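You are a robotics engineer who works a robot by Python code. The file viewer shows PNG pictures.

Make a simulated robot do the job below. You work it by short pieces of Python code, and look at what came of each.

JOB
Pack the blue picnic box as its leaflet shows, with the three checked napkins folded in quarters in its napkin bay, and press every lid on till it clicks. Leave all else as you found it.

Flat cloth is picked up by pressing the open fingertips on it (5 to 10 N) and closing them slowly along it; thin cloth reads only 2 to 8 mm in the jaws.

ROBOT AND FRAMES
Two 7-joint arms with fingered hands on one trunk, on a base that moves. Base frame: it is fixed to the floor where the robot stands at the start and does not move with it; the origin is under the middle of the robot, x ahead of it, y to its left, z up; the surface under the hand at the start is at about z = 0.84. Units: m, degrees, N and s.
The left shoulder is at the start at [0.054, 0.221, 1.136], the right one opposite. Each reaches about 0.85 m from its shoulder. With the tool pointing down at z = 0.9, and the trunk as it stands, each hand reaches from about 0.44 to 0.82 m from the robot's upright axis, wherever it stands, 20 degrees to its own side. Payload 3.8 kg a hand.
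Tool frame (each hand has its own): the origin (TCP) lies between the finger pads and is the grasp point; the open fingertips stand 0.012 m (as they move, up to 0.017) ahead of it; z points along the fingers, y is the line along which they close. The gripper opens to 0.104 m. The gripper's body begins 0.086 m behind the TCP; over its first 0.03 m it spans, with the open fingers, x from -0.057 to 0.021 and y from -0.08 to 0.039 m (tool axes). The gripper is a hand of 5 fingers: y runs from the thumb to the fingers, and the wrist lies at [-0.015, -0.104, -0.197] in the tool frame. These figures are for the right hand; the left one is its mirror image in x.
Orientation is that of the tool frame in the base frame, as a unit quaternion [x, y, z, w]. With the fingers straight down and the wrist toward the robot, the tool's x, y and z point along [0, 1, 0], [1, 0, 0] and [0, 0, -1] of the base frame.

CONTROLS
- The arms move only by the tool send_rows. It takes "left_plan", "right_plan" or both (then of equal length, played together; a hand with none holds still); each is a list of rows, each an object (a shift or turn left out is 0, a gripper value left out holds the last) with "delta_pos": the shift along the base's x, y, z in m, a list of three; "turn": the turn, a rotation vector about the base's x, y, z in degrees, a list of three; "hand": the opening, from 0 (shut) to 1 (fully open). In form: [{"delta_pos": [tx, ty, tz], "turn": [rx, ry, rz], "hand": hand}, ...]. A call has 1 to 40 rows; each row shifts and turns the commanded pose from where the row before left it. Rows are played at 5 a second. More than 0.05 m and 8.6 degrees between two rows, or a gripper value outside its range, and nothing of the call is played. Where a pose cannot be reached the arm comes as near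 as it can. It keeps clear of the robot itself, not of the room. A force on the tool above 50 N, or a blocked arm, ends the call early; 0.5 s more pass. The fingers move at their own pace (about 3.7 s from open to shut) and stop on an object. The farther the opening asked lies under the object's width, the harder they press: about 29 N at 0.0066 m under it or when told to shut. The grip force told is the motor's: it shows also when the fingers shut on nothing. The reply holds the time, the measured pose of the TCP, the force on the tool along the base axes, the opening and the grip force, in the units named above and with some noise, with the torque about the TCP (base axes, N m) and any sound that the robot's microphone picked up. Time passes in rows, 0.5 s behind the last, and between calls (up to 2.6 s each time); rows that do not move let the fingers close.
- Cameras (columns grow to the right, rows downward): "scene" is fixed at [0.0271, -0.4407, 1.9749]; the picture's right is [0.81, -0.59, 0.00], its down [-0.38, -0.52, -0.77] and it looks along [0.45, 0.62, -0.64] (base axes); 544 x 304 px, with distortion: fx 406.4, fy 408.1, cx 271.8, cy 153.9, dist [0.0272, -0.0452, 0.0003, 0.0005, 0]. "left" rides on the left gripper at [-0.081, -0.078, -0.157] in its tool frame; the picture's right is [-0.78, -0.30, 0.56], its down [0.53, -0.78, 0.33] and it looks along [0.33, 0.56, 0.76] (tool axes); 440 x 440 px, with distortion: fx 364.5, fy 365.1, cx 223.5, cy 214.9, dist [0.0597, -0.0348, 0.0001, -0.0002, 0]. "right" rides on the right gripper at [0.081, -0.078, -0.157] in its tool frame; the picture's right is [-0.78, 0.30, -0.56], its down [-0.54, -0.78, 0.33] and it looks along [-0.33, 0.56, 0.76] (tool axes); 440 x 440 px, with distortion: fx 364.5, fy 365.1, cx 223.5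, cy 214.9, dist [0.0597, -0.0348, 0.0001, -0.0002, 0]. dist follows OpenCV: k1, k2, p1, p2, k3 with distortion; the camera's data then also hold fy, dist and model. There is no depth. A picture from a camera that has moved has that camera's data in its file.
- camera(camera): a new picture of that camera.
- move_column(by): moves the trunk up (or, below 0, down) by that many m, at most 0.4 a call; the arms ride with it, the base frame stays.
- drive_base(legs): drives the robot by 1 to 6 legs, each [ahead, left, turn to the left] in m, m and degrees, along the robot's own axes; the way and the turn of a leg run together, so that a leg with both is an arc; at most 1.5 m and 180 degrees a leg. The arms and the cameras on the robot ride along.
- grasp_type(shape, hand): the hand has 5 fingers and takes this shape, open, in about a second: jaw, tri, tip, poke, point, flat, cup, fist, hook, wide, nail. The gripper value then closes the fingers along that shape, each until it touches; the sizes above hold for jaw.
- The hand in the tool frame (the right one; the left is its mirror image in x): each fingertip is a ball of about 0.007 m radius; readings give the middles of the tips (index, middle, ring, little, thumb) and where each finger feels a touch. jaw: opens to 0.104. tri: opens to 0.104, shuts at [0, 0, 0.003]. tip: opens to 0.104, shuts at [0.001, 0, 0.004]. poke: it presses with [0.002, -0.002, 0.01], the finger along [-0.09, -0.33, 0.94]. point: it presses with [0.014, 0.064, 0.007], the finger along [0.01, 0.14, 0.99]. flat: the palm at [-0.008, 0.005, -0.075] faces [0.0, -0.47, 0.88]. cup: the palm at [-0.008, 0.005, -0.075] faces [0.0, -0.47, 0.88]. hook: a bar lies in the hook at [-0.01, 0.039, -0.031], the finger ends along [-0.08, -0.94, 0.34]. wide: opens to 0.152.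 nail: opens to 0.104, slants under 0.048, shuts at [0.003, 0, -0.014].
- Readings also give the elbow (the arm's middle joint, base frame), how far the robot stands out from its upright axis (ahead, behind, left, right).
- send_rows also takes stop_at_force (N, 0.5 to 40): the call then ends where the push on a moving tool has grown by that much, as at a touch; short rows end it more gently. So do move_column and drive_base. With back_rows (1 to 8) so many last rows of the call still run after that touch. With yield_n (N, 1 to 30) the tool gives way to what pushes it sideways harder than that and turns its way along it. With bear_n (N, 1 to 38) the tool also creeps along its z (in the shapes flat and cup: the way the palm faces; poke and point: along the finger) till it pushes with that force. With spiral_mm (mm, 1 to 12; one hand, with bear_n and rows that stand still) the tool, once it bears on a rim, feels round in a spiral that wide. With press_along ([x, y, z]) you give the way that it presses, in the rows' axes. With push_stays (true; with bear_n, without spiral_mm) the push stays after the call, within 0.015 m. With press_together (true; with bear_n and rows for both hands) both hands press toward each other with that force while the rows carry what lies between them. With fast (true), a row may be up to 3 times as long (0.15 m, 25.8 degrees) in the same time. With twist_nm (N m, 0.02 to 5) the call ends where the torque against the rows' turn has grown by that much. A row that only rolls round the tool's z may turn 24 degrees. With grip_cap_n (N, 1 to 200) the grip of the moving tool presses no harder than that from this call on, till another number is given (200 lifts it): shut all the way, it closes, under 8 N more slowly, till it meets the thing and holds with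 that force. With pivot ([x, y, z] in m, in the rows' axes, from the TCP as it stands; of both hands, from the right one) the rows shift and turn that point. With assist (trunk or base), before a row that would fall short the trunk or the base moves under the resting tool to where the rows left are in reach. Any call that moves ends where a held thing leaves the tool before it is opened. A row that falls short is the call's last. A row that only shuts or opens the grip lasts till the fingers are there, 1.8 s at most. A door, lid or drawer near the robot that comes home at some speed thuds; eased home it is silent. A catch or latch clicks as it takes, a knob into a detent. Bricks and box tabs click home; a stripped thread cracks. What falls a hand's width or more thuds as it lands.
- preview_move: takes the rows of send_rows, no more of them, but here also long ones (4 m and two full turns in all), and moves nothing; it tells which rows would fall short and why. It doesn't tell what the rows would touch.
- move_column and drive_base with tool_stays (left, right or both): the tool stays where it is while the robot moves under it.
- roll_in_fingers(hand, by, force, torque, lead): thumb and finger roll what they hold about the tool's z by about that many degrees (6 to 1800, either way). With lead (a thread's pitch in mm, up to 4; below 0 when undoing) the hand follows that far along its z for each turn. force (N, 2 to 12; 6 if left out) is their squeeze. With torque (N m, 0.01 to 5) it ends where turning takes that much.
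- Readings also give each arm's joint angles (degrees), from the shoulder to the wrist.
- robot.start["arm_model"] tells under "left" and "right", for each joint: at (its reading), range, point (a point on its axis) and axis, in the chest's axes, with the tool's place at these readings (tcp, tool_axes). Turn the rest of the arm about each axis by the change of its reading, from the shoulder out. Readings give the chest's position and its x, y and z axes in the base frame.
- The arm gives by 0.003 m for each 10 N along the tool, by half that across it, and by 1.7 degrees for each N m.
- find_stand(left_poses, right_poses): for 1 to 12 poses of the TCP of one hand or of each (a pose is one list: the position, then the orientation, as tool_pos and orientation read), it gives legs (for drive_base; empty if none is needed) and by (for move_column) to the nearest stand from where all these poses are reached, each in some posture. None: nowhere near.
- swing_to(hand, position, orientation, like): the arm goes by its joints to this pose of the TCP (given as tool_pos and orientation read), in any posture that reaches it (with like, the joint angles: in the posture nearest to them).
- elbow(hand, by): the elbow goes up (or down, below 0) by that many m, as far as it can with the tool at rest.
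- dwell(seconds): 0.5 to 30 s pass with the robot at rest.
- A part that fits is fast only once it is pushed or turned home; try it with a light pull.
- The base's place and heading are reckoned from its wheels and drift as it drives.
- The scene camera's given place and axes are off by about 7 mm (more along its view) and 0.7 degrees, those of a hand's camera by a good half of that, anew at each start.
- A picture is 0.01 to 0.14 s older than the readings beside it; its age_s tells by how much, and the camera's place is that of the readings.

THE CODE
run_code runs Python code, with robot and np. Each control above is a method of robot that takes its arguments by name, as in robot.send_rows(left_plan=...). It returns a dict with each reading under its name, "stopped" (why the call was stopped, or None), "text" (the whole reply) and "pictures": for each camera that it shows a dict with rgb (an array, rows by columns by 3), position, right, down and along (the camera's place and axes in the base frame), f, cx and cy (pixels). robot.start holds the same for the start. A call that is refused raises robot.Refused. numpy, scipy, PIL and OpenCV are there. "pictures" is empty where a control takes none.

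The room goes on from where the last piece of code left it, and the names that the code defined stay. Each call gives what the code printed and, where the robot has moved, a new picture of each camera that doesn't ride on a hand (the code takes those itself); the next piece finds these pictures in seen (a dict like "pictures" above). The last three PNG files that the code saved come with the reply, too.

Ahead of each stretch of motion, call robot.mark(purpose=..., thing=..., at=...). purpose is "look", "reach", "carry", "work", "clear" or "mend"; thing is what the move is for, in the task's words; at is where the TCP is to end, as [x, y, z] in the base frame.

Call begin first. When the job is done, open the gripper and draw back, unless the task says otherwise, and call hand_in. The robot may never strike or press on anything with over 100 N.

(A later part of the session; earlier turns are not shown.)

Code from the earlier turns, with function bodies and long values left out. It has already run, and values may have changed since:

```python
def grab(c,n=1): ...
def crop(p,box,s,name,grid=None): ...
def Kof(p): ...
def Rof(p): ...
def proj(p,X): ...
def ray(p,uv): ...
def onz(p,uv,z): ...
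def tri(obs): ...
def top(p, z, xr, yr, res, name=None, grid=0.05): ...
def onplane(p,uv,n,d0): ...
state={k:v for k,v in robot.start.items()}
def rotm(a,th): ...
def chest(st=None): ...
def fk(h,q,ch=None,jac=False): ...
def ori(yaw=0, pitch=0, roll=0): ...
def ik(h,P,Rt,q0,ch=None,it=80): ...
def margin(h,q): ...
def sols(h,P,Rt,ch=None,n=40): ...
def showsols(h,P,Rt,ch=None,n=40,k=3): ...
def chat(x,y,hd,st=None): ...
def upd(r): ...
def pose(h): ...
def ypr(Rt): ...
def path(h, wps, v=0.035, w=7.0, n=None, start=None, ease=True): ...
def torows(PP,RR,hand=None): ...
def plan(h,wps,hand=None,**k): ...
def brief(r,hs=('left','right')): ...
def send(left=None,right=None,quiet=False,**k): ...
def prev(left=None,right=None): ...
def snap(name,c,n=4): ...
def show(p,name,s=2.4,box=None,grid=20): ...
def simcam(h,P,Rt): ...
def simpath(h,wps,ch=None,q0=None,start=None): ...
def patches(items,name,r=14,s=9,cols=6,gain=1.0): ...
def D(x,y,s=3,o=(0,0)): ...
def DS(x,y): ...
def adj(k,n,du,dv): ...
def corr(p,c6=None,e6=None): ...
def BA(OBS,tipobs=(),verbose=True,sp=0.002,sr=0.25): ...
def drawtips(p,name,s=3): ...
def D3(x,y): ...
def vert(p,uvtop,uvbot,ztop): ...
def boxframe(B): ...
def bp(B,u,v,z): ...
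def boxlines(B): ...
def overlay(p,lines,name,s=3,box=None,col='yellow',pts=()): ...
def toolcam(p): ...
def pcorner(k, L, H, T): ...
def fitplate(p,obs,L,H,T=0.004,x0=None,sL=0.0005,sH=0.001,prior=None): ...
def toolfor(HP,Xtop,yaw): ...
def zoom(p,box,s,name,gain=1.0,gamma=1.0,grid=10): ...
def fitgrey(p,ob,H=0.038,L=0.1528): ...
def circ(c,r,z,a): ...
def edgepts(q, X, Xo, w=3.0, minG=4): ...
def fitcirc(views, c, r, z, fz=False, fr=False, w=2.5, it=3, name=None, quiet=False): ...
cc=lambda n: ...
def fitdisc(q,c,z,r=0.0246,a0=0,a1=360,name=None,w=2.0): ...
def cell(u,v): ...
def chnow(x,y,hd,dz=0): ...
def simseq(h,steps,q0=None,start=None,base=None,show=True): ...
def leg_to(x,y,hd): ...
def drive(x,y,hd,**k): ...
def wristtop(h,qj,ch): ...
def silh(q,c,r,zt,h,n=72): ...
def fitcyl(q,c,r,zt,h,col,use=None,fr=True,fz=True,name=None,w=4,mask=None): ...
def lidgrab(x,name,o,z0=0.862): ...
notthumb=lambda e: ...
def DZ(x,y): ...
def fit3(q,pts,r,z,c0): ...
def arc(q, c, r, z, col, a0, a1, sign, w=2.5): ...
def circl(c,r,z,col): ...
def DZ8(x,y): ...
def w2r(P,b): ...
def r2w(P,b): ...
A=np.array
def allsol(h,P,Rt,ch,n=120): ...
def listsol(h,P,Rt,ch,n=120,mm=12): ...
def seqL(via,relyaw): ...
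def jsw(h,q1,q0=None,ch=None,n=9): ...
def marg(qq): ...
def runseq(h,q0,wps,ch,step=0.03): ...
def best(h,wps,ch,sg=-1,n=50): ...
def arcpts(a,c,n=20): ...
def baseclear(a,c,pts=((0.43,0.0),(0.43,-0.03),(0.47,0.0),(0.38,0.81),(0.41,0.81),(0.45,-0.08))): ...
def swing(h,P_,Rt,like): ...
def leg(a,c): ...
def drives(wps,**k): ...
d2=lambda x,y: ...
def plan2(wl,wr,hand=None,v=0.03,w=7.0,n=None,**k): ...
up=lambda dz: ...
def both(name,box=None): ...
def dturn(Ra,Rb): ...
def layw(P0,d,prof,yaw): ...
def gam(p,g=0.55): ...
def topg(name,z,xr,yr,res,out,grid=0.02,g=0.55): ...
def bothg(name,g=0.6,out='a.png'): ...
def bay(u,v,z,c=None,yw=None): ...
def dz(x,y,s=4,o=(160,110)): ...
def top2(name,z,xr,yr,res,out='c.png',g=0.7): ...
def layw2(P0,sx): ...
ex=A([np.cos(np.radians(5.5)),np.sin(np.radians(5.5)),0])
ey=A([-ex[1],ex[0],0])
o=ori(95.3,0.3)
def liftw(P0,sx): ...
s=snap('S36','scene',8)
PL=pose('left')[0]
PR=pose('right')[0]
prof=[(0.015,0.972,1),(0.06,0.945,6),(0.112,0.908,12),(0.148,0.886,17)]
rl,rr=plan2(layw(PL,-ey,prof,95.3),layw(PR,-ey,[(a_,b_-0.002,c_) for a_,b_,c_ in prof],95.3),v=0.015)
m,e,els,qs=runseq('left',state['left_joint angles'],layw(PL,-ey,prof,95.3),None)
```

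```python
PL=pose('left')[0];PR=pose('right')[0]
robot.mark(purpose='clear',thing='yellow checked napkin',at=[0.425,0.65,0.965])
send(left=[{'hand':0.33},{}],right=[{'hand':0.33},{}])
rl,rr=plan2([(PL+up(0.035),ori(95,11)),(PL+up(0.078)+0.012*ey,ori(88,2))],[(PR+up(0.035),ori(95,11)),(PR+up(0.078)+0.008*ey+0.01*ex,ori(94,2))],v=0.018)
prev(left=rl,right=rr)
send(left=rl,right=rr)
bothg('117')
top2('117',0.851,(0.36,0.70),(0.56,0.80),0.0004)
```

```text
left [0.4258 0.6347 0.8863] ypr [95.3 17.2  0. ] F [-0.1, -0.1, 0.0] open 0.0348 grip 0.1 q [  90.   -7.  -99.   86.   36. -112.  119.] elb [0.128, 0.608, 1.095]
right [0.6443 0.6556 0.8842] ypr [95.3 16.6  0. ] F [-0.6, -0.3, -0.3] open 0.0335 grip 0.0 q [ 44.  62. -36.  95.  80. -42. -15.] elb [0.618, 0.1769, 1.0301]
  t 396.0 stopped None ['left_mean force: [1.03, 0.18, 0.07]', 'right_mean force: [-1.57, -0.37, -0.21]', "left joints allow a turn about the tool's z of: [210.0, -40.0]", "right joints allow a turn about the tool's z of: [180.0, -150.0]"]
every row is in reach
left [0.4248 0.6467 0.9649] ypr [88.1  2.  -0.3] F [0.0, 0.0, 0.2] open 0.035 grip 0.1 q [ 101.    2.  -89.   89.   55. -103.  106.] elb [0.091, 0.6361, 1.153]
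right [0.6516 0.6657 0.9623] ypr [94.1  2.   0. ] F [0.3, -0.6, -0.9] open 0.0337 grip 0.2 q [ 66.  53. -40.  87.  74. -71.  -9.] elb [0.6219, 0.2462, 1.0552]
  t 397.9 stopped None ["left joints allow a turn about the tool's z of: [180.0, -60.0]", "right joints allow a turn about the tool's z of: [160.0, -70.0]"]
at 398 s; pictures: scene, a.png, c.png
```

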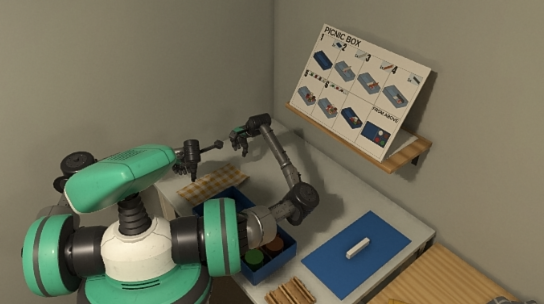

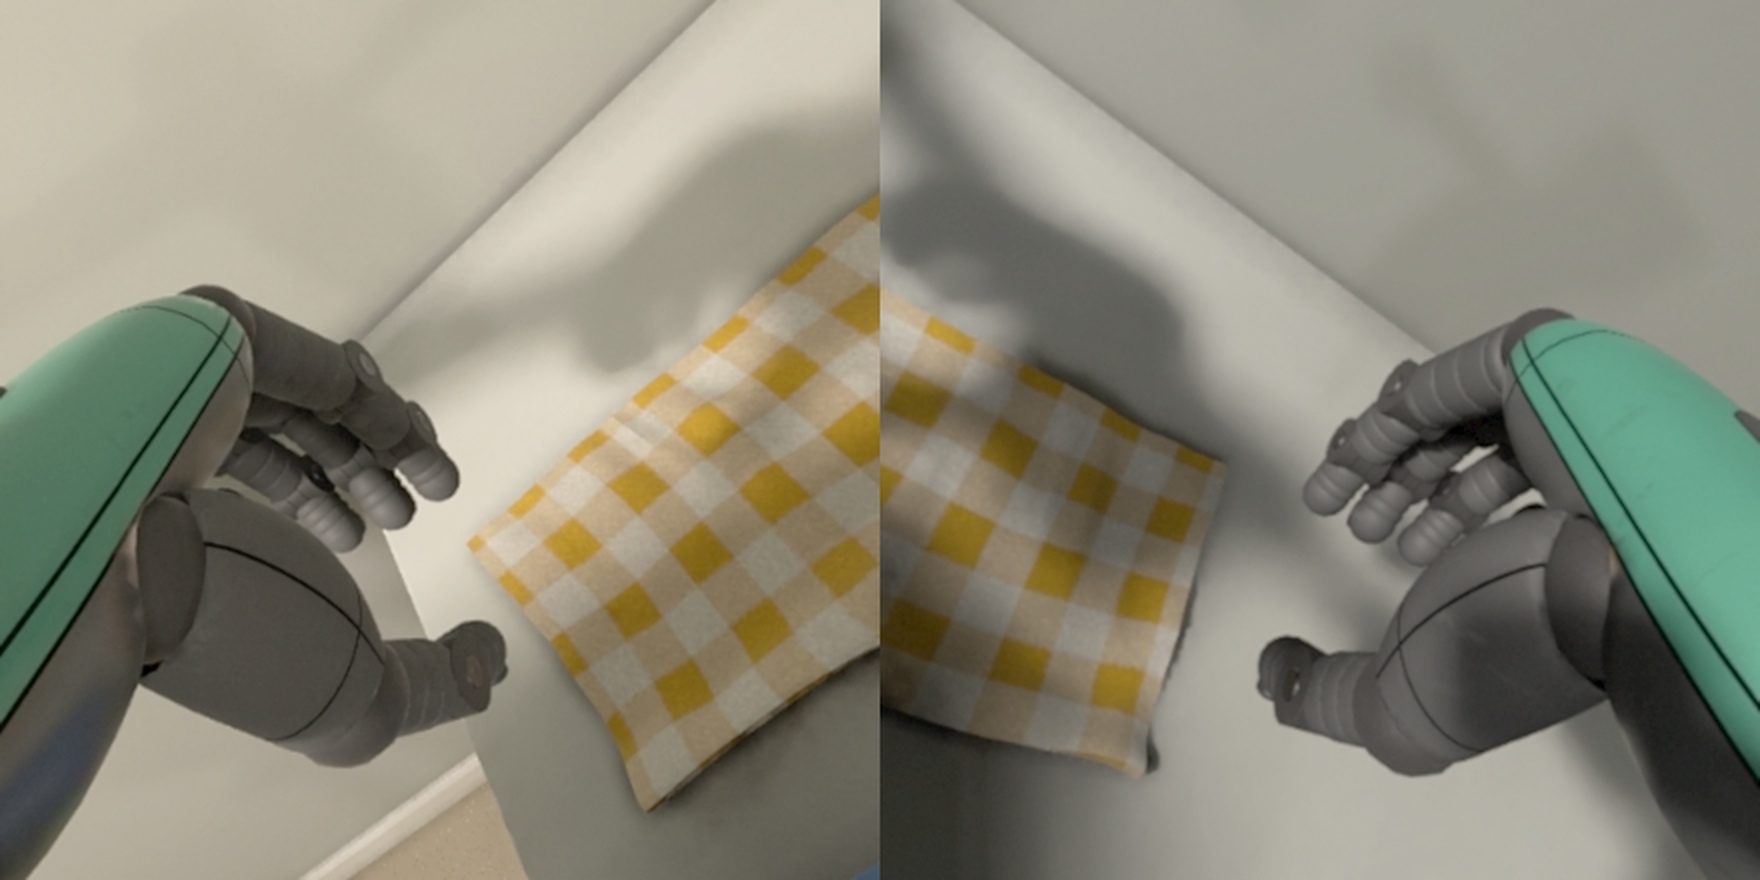

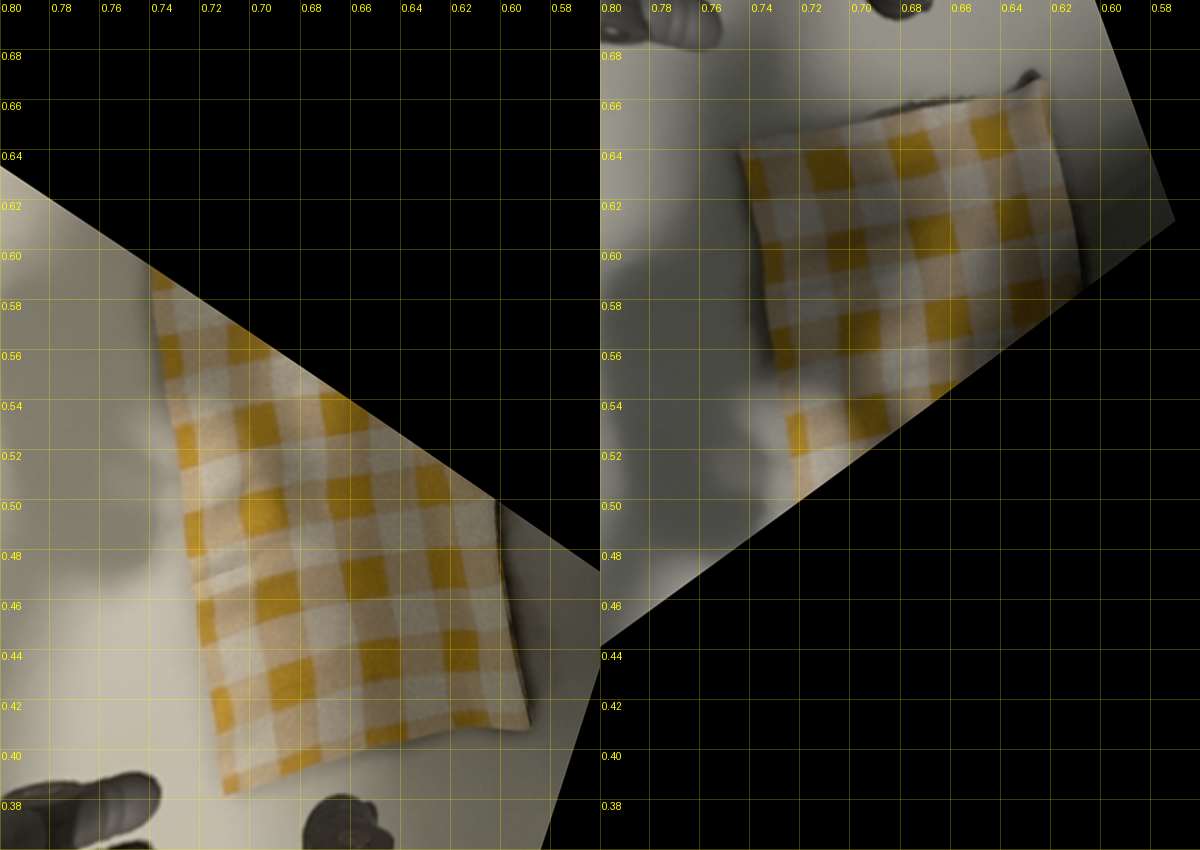

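```python
P2=A([0.526,0.660,0.858])
robot.mark(purpose='reach',thing='yellow checked napkin',at=[0.526,0.66,0.857])
wl=[(A([0.48,0.662,0.945]),ori(42)),(P2+up(0.045),ori(11)),(P2+up(0.010),ori(7.5,0.3))]
wr=[(A([0.72,0.69,0.975]),ori(90))]
rl,rr=plan2(wl,wr,hand=0.56)
prev(left=rl,right=rr)
send(left=rl,right=rr)
robot.mark(purpose='work',thing='yellow checked napkin',at=[0.526,0.66,0.857])
send(left=[{'delta_pos':[0,0,-0.005]}]+[{}]*5,bear_n=9)
print(state['left_ft_torque'])
bothg('118')
topg('L118',0.849,(0.42,0.68),(0.57,0.77),0.0003,'b.png',g=0.7)
```

```text
every row is in reach
left [0.526  0.6595 0.8676] ypr [7.5 0.4 0.4] F [0.0, 0.0, 0.4] open 0.0575 grip 0.0 q [ 88.   2. -88.  66.  73. -51.  10.] elb [0.0921, 0.6299, 1.0851]
right [0.7199 0.689  0.9759] ypr [89.8  0.1  0. ] F [0.4, -0.4, -0.8] open 0.0576 grip 0.0 q [ 76.  45. -42.  65.  72. -75. -18.] elb [0.612, 0.294, 1.0749]
  t 401.4 stopped None ["left joints allow a turn about the tool's z of: [40.0, -80.0]", "right joints allow a turn about the tool's z of: [120.0, -30.0]"]
left [0.5264 0.66   0.8561] ypr [7.5 0.9 0.3] F [-1.6, -0.5, 8.7] open 0.058 grip 0.0 q [ 86.   1. -88.  65.  72. -49.  10.] elb [0.0918, 0.6281, 1.0779]
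  t 403.1 stopped None ['left_mean force: [-1.01, -0.25, 7.03]', 'right_mean force: [0.46, -0.31, -0.72]', "left joints allow a turn about the tool's z of: [40.0, -80.0]"]
[0.08, -0.19, 0.07]
at 403 s; pictures: scene, a.png, b.png
```

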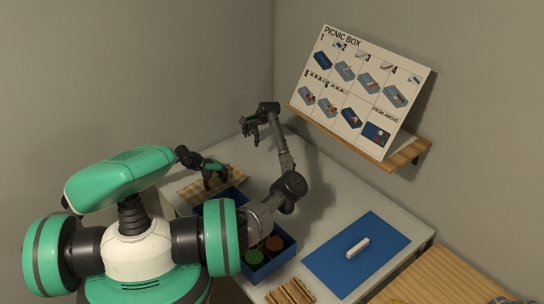

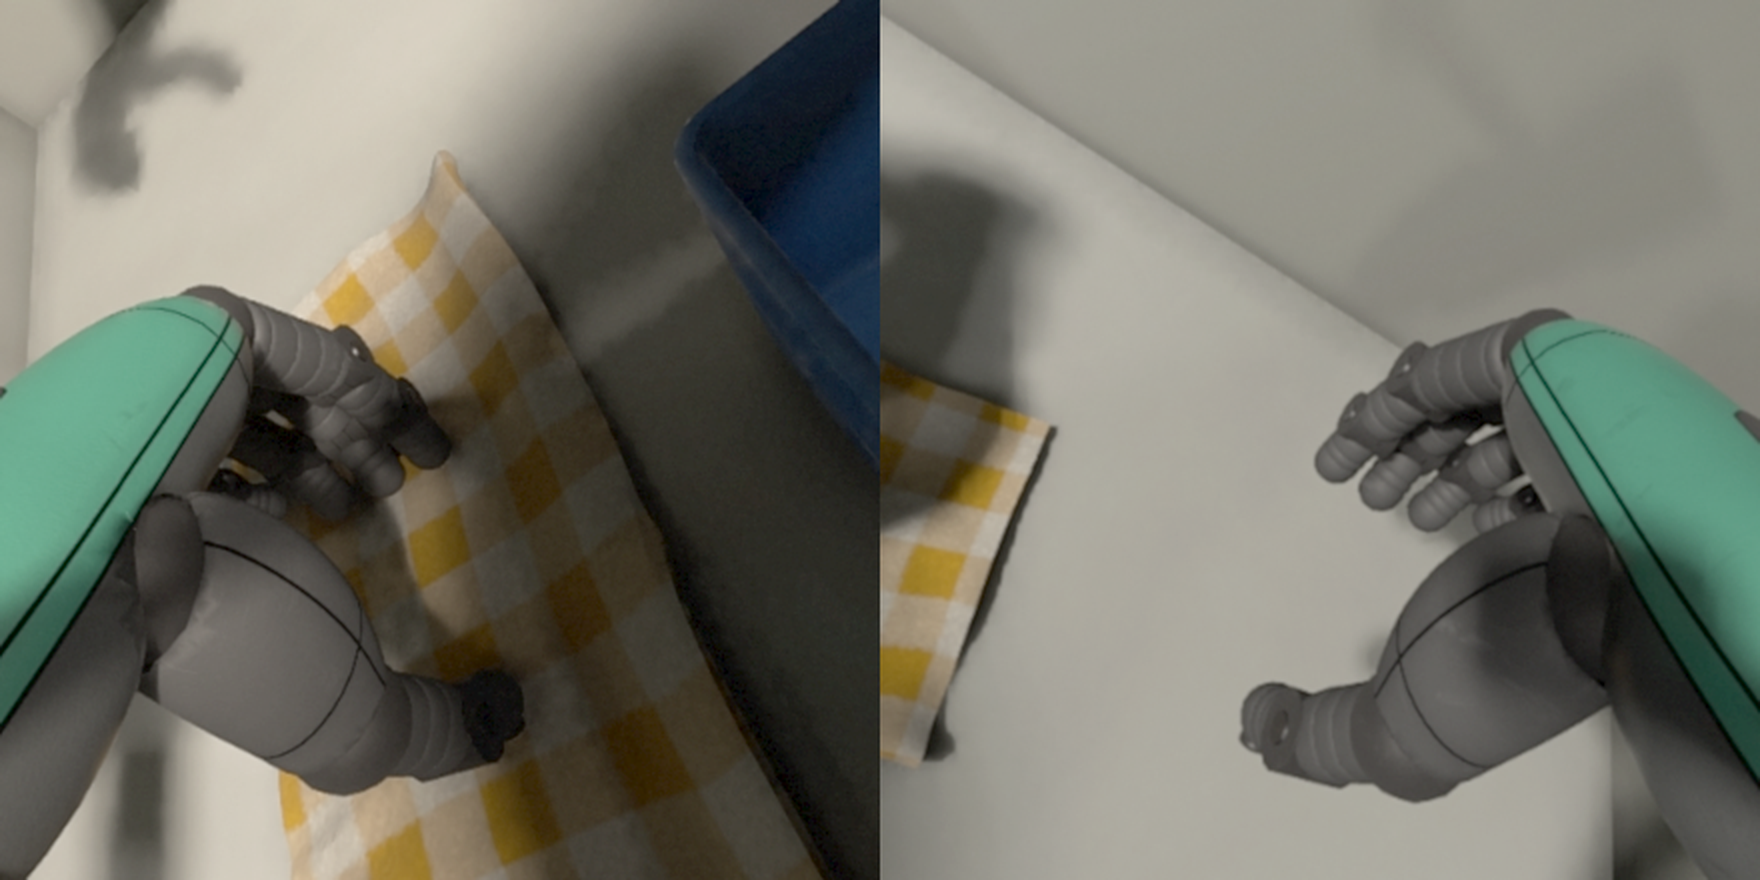

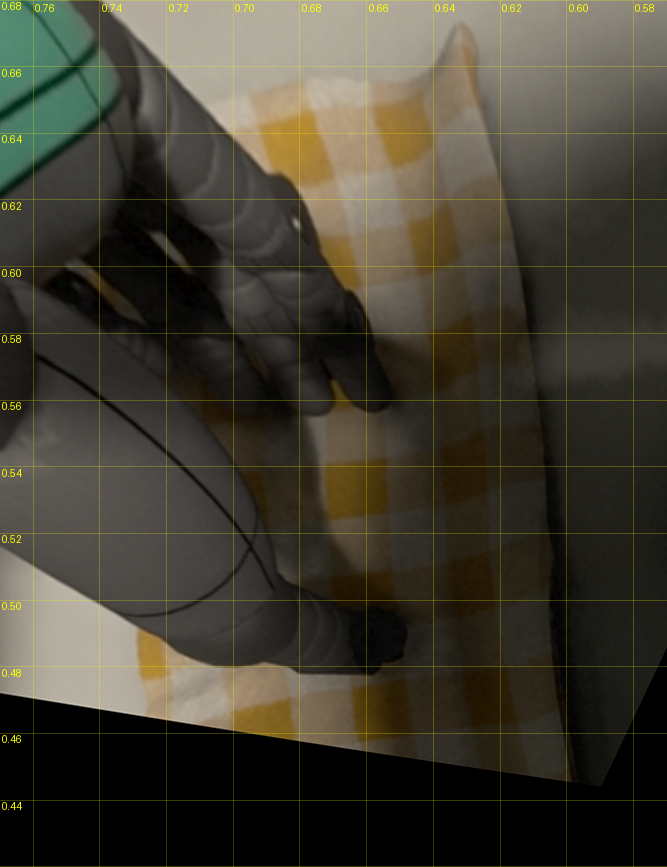

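```python
send(left=[{'turn':dturn(ori(7.5,0.3),ori(7.5,0.95))},{},{}],bear_n=9)
print(state['left_ft_torque'])
send(left=[{'hand':0.0},{}],bear_n=9,grip_cap_n=25)
print(state['left_ft_torque'],state['left_fingertips'])
bothg('119',out='b.png')
```

```text
left [0.5262 0.6598 0.8552] ypr [7.5 1.  0.1] F [0.3, -0.3, 7.3] open 0.042 grip 2.3 q [ 86.   2. -88.  65.  72. -49.   9.] elb [0.0911, 0.6289, 1.0771]
  t 404.2 stopped None ['left_mean force: [-0.58, -0.24, 7.62]', 'right_mean force: [0.43, -0.21, -0.7]', "left joints allow a turn about the tool's z of: [40.0, -80.0]"]
[0.02, 0.18, 0.03]
left [0.5267 0.6596 0.8549] ypr [ 7.5  1.5 -0. ] F [-1.8, 0.2, 11.3] open 0.0122 grip 25.4 q [ 86.   2. -88.  66.  72. -48.   9.] elb [0.0899, 0.629, 1.0759]
  t 405.9 stopped None ['left_mean force: [-1.74, -0.04, 10.43]', 'right_mean force: [0.39, -0.23, -0.69]', "left joints allow a turn about the tool's z of: [40.0, -80.0]"]
[0.0, -0.13, 0.02] [[-0.0059, 0.011, 0.0032], [0.0106, 0.0109, 0.003], [0.0265, 0.009, -0.0001], [0.0426, 0.0101, -0.0121], [-0.0024, -0.0008, -0.0022]]
at 406 s; pictures: scene, b.png
```

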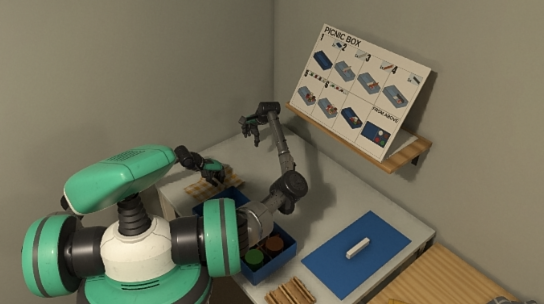

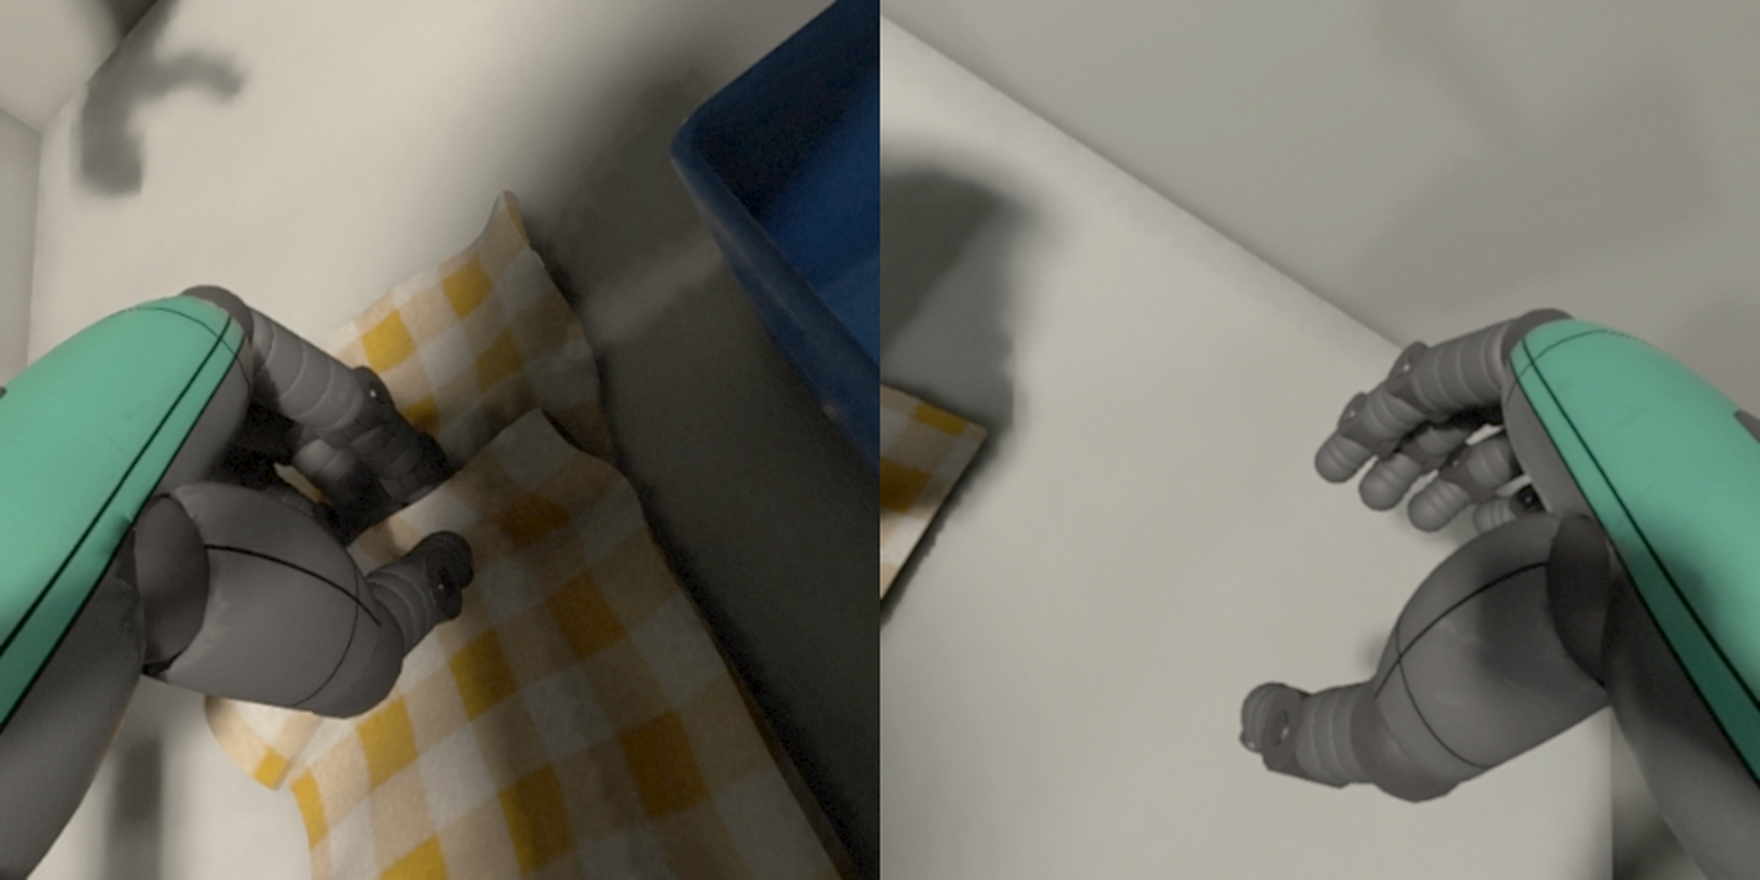

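```python
PL=pose('left')[0]
robot.mark(purpose='carry',thing='yellow checked napkin',at=[float(x) for x in bay(-0.03,0,0.91)])
send(left=plan('left',[(PL+up(0.055),ori(7.5))],v=0.012)+[{}])
print(state['left_fingertips'])
bothg('120')
s=snap('S37','scene',12)
zoom(s,(165,135,265,215),11,'b.png',gain=1.5,grid=20)
```

```text
left [0.5263 0.6598 0.9037] ypr [ 7.5 -1.   0.2] F [0.0, -0.4, -0.1] open 0.0048 grip 25.5 q [ 90.   1. -84.  66.  74. -56.   9.] elb [0.096, 0.6309, 1.0992]
  t 407.8 stopped None ["left joints allow a turn about the tool's z of: [40.0, -80.0]"]
[[-0.0059, 0.0129, 0.0039], [0.0129, 0.0093, 0.0037], [0.0271, 0.0036, 0.0003], [0.0417, 0.0063, -0.0117], [-0.0014, -0.0007, -0.0001]]
at 408 s; pictures: scene, a.png, b.png
```

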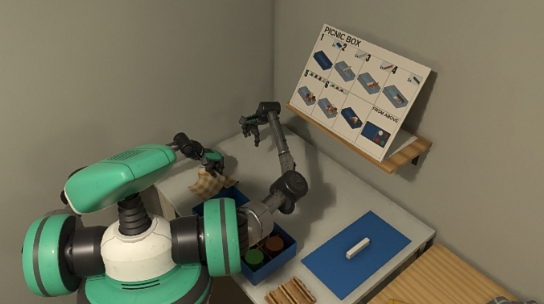

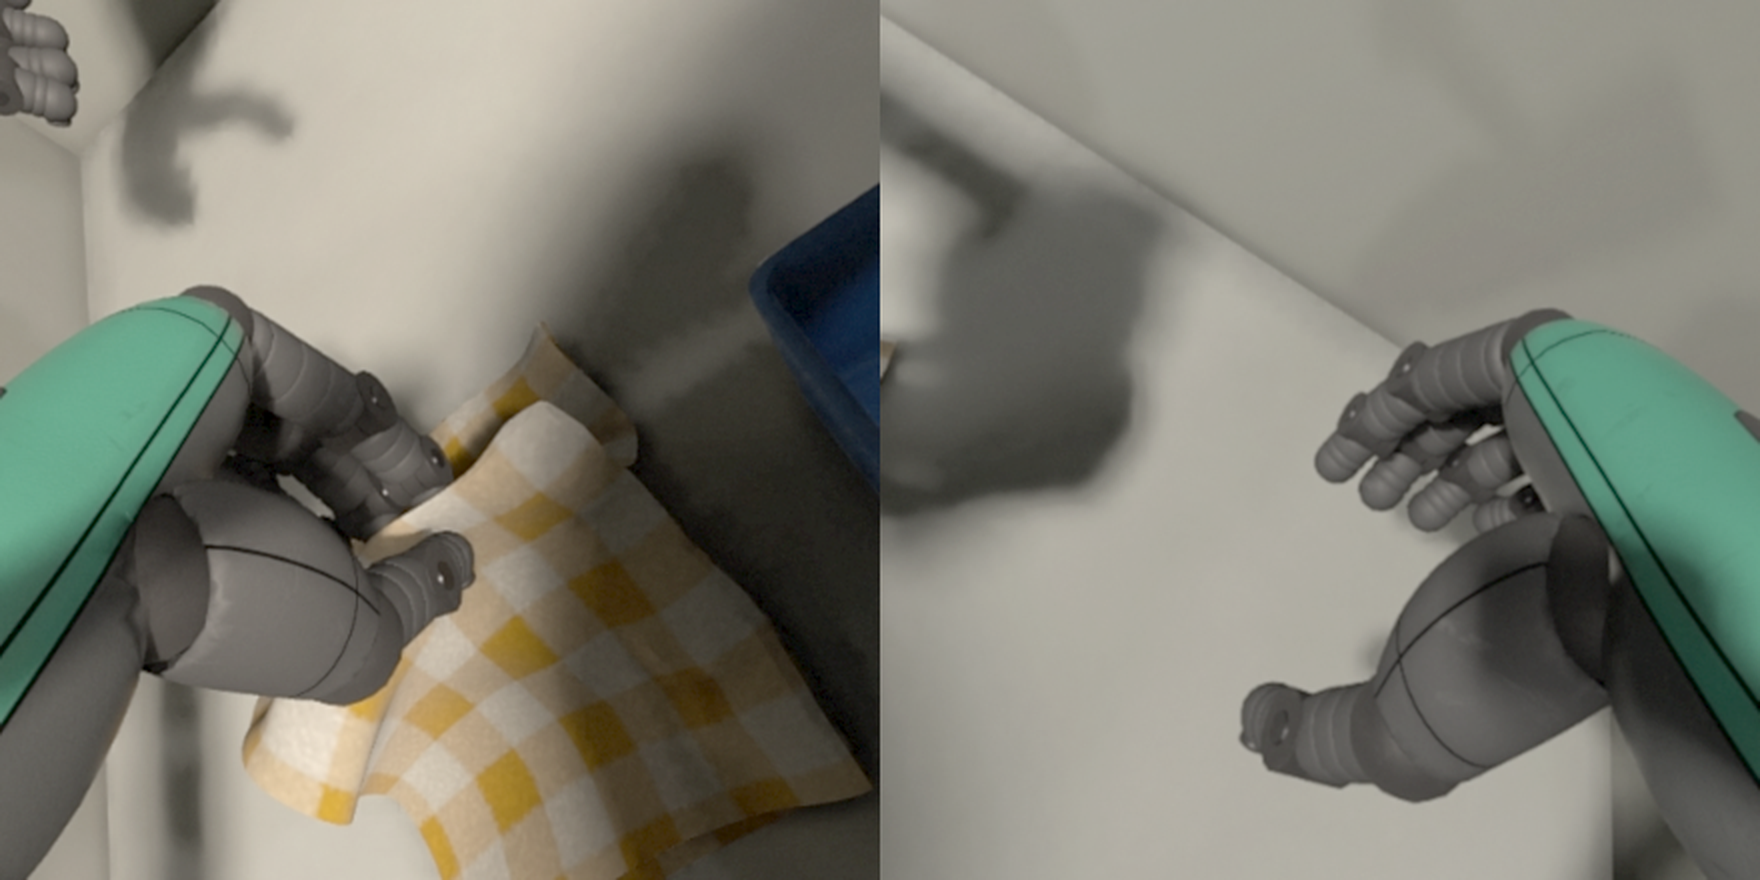

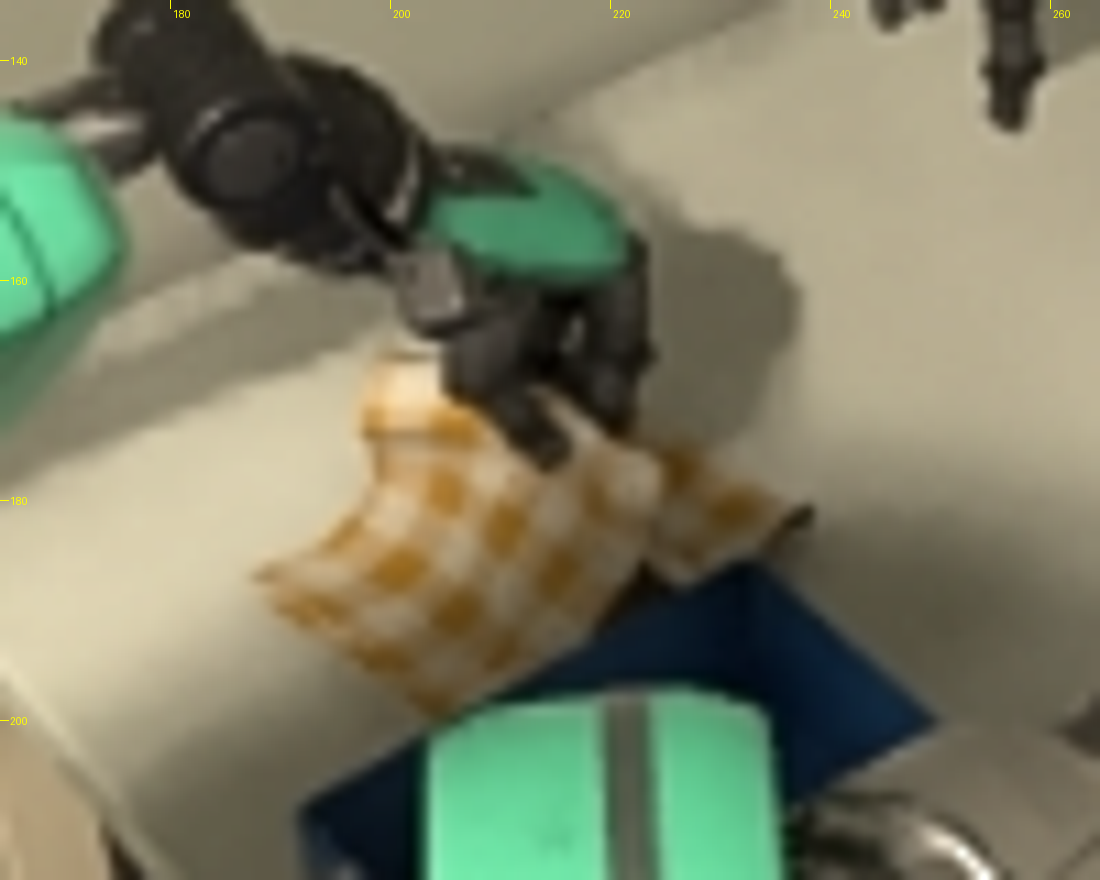

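```python
o=ori(6.5)
rows=plan('left',[(A([0.522,0.66,1.0]),o),(A([0.508,0.625,1.056]),o)],v=0.018)
prev(left=rows)
send(left=rows+[{}])
print(state['left_fingertips'])
bothg('121')
s=snap('S38','scene',12)
zoom(s,(165,110,265,200),10,'b.png',gain=1.4,grid=20)
```

```text
every row is in reach
left [0.5077 0.6253 1.0559] ypr [ 6.5  0.3 -0. ] F [0.0, -0.2, -0.3] open 0.0046 grip 25.0 q [103.   4. -76.  75.  82. -68.  14.] elb [0.0822, 0.6391, 1.1702]
  t 410.7 stopped None ["left joints allow a turn about the tool's z of: [60.0, -90.0]"]
[[-0.0059, 0.0129, 0.0039], [0.0129, 0.0093, 0.0037], [0.0271, 0.0036, 0.0003], [0.0417, 0.0063, -0.0117], [-0.0014, -0.0007, -0.0001]]
at 411 s; pictures: scene, a.png, b.png
```

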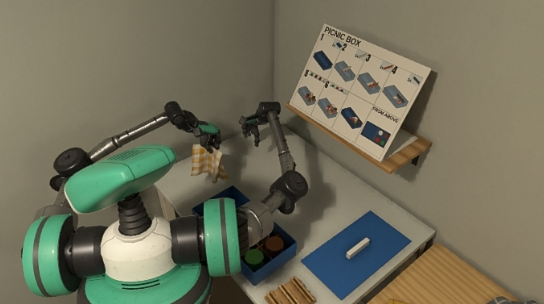

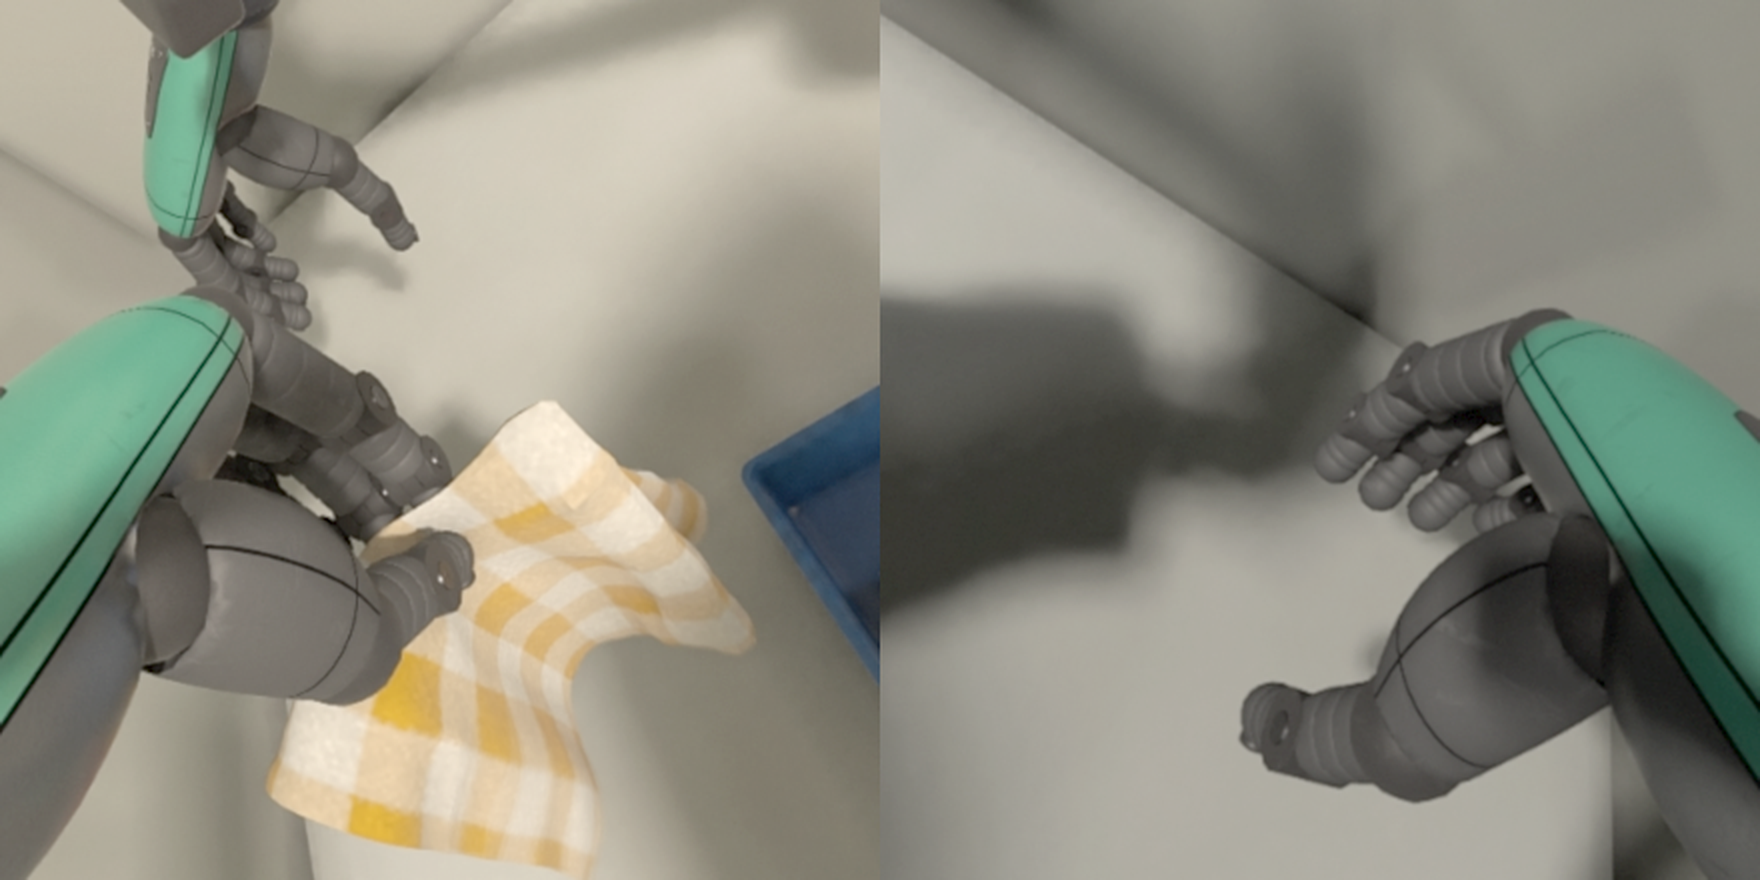

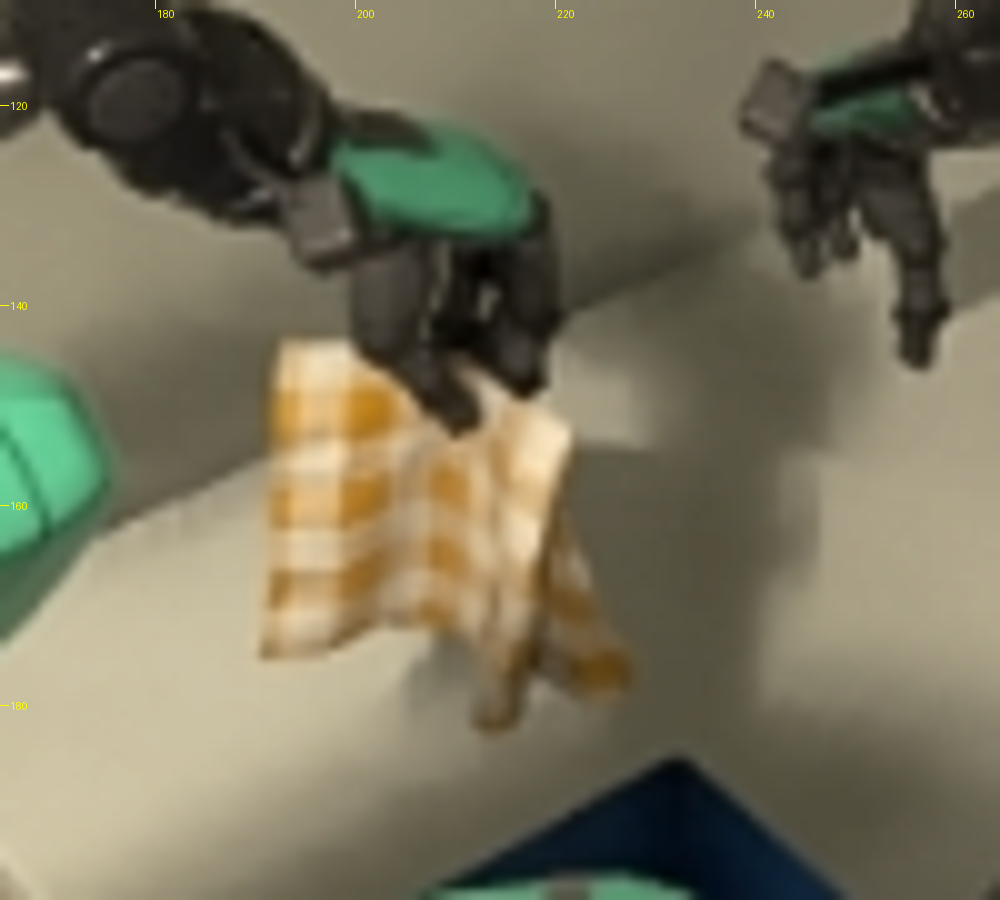

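```python
v0=0.002
W2=[(A([0.512,0.53,1.056]),ori(4,4)),(bay(0.10,v0,1.052),ori(0,9)),(bay(0.127,v0,1.02),ori(-1,10)),(bay(0.118,v0,0.985),ori(0,10)),(bay(0.055,v0,0.958),ori(6.5,11)),(bay(0.0,v0,0.932),ori(6.5,12)),(bay(-0.028,v0,0.915),ori(6.5,12))]
rows=plan('left',W2,v=0.018)
prev(left=rows)
send(left=rows+[{}])
bothg('122')
```

```text
every row is in reach
left [0.4461 0.4564 0.9146] ypr [ 6.7 11.8 -0.1] F [0.2, -0.5, 0.0] open 0.0046 grip 24.9 q [ 97.  12. -98. 119.  41. -56.  66.] elb [0.045, 0.6571, 1.1269]
  t 417.0 stopped None ["left joints allow a turn about the tool's z of: [30.0, -120.0]"]
at 417 s; pictures: scene, a.png
```

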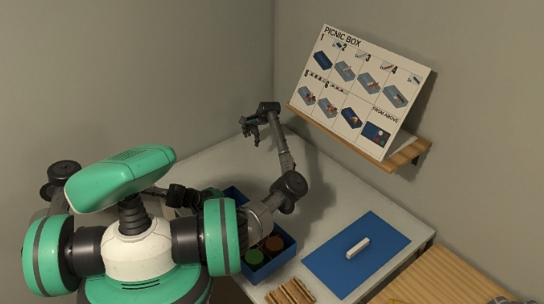

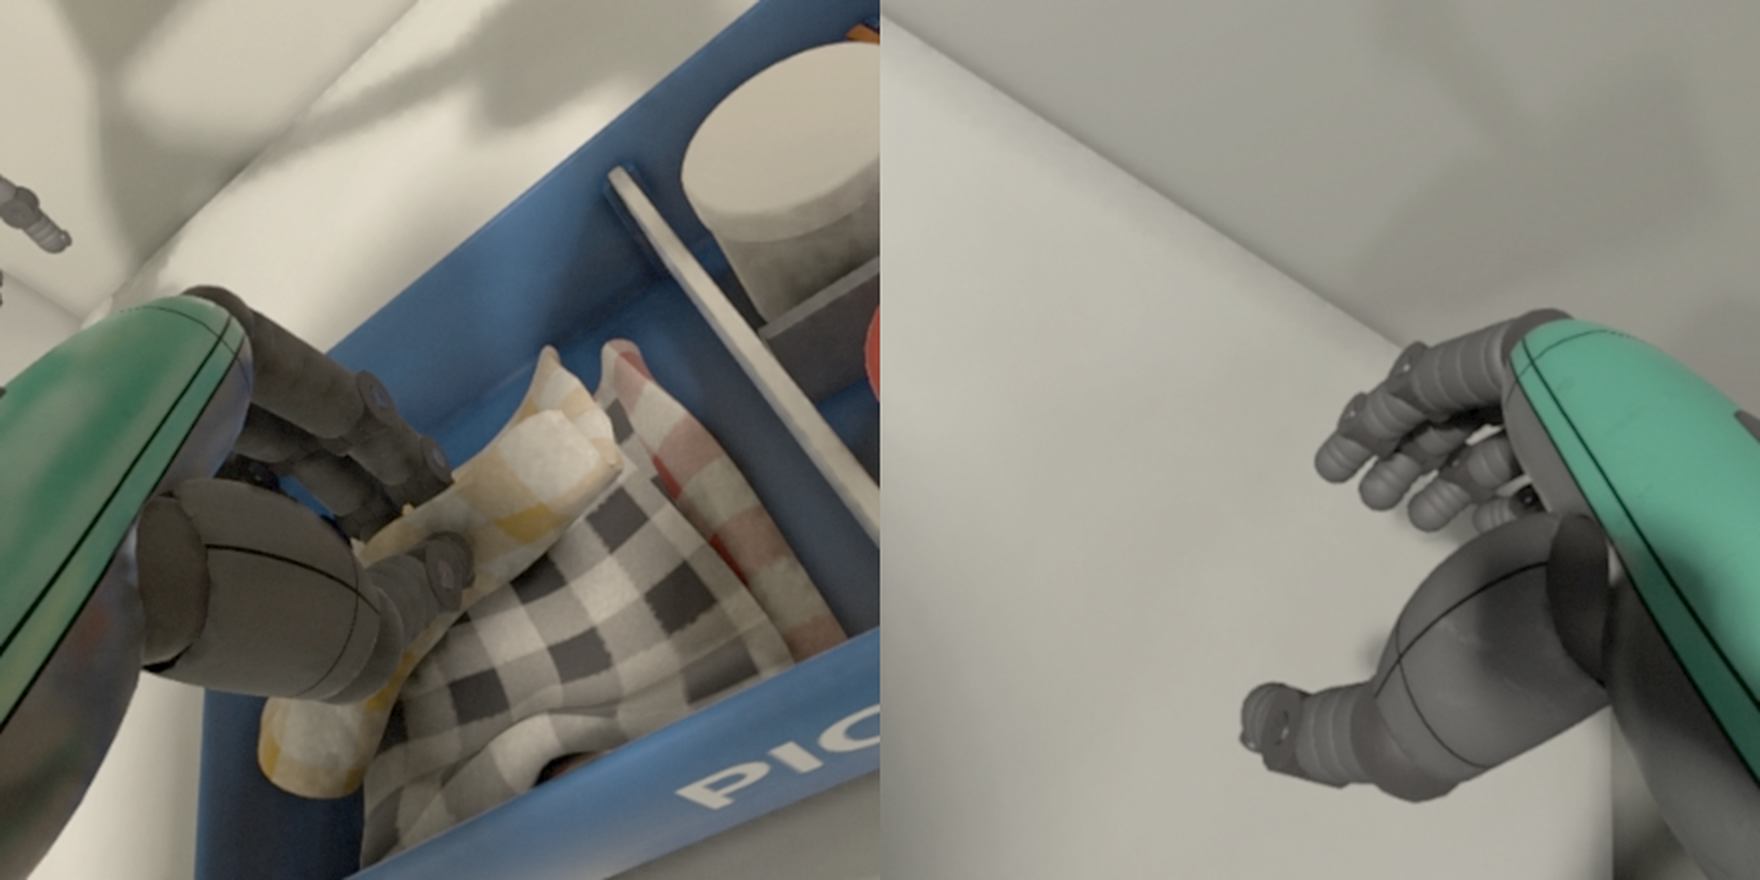

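```python
rows=plan('left',[(bay(-0.032,v0,0.914),ori(6.5,20))],n=3)
prev(left=rows)
send(left=rows+[{'hand':0.32},{}])
robot.mark(purpose='clear',thing='yellow checked napkin',at=[0.44,0.49,0.99])
bothg('123',out='b.png')
PL=pose('left')[0]
send(left=plan('left',[(PL+up(0.04),ori(6.5,10)),(bay(-0.025,0.025,0.995),ori(6.5))],v=0.018)+[{}])
bothg('124')
topg('L124',0.872,(0.36,0.60),(0.34,0.58),0.0003,'c.png')
```

```text
every row is in reach
left [0.4433 0.4559 0.9144] ypr [ 6.3 20.2  0.3] F [-0.1, -0.4, 0.1] open 0.0337 grip 0.1 q [  92.   16. -100.  124.   25.  -55.   72.] elb [0.0249, 0.661, 1.1032]
  t 418.9 stopped None ['left_mean force: [-0.17, -0.26, 0.0]', 'right_mean force: [0.64, -0.31, -0.67]', "left joints allow a turn about the tool's z of: [360.0, -120.0]"]
left [0.4462 0.4801 0.9956] ypr [ 6.3  0.3 -0. ] F [-0.2, -0.2, -0.1] open 0.0338 grip 0.1 q [108.  10. -88. 109.  73. -63.  48.] elb [0.055, 0.649, 1.1881]
  t 420.9 stopped None ["left joints allow a turn about the tool's z of: [130.0, -100.0]"]
at 421 s; pictures: scene, b.png, a.png, c.png
```

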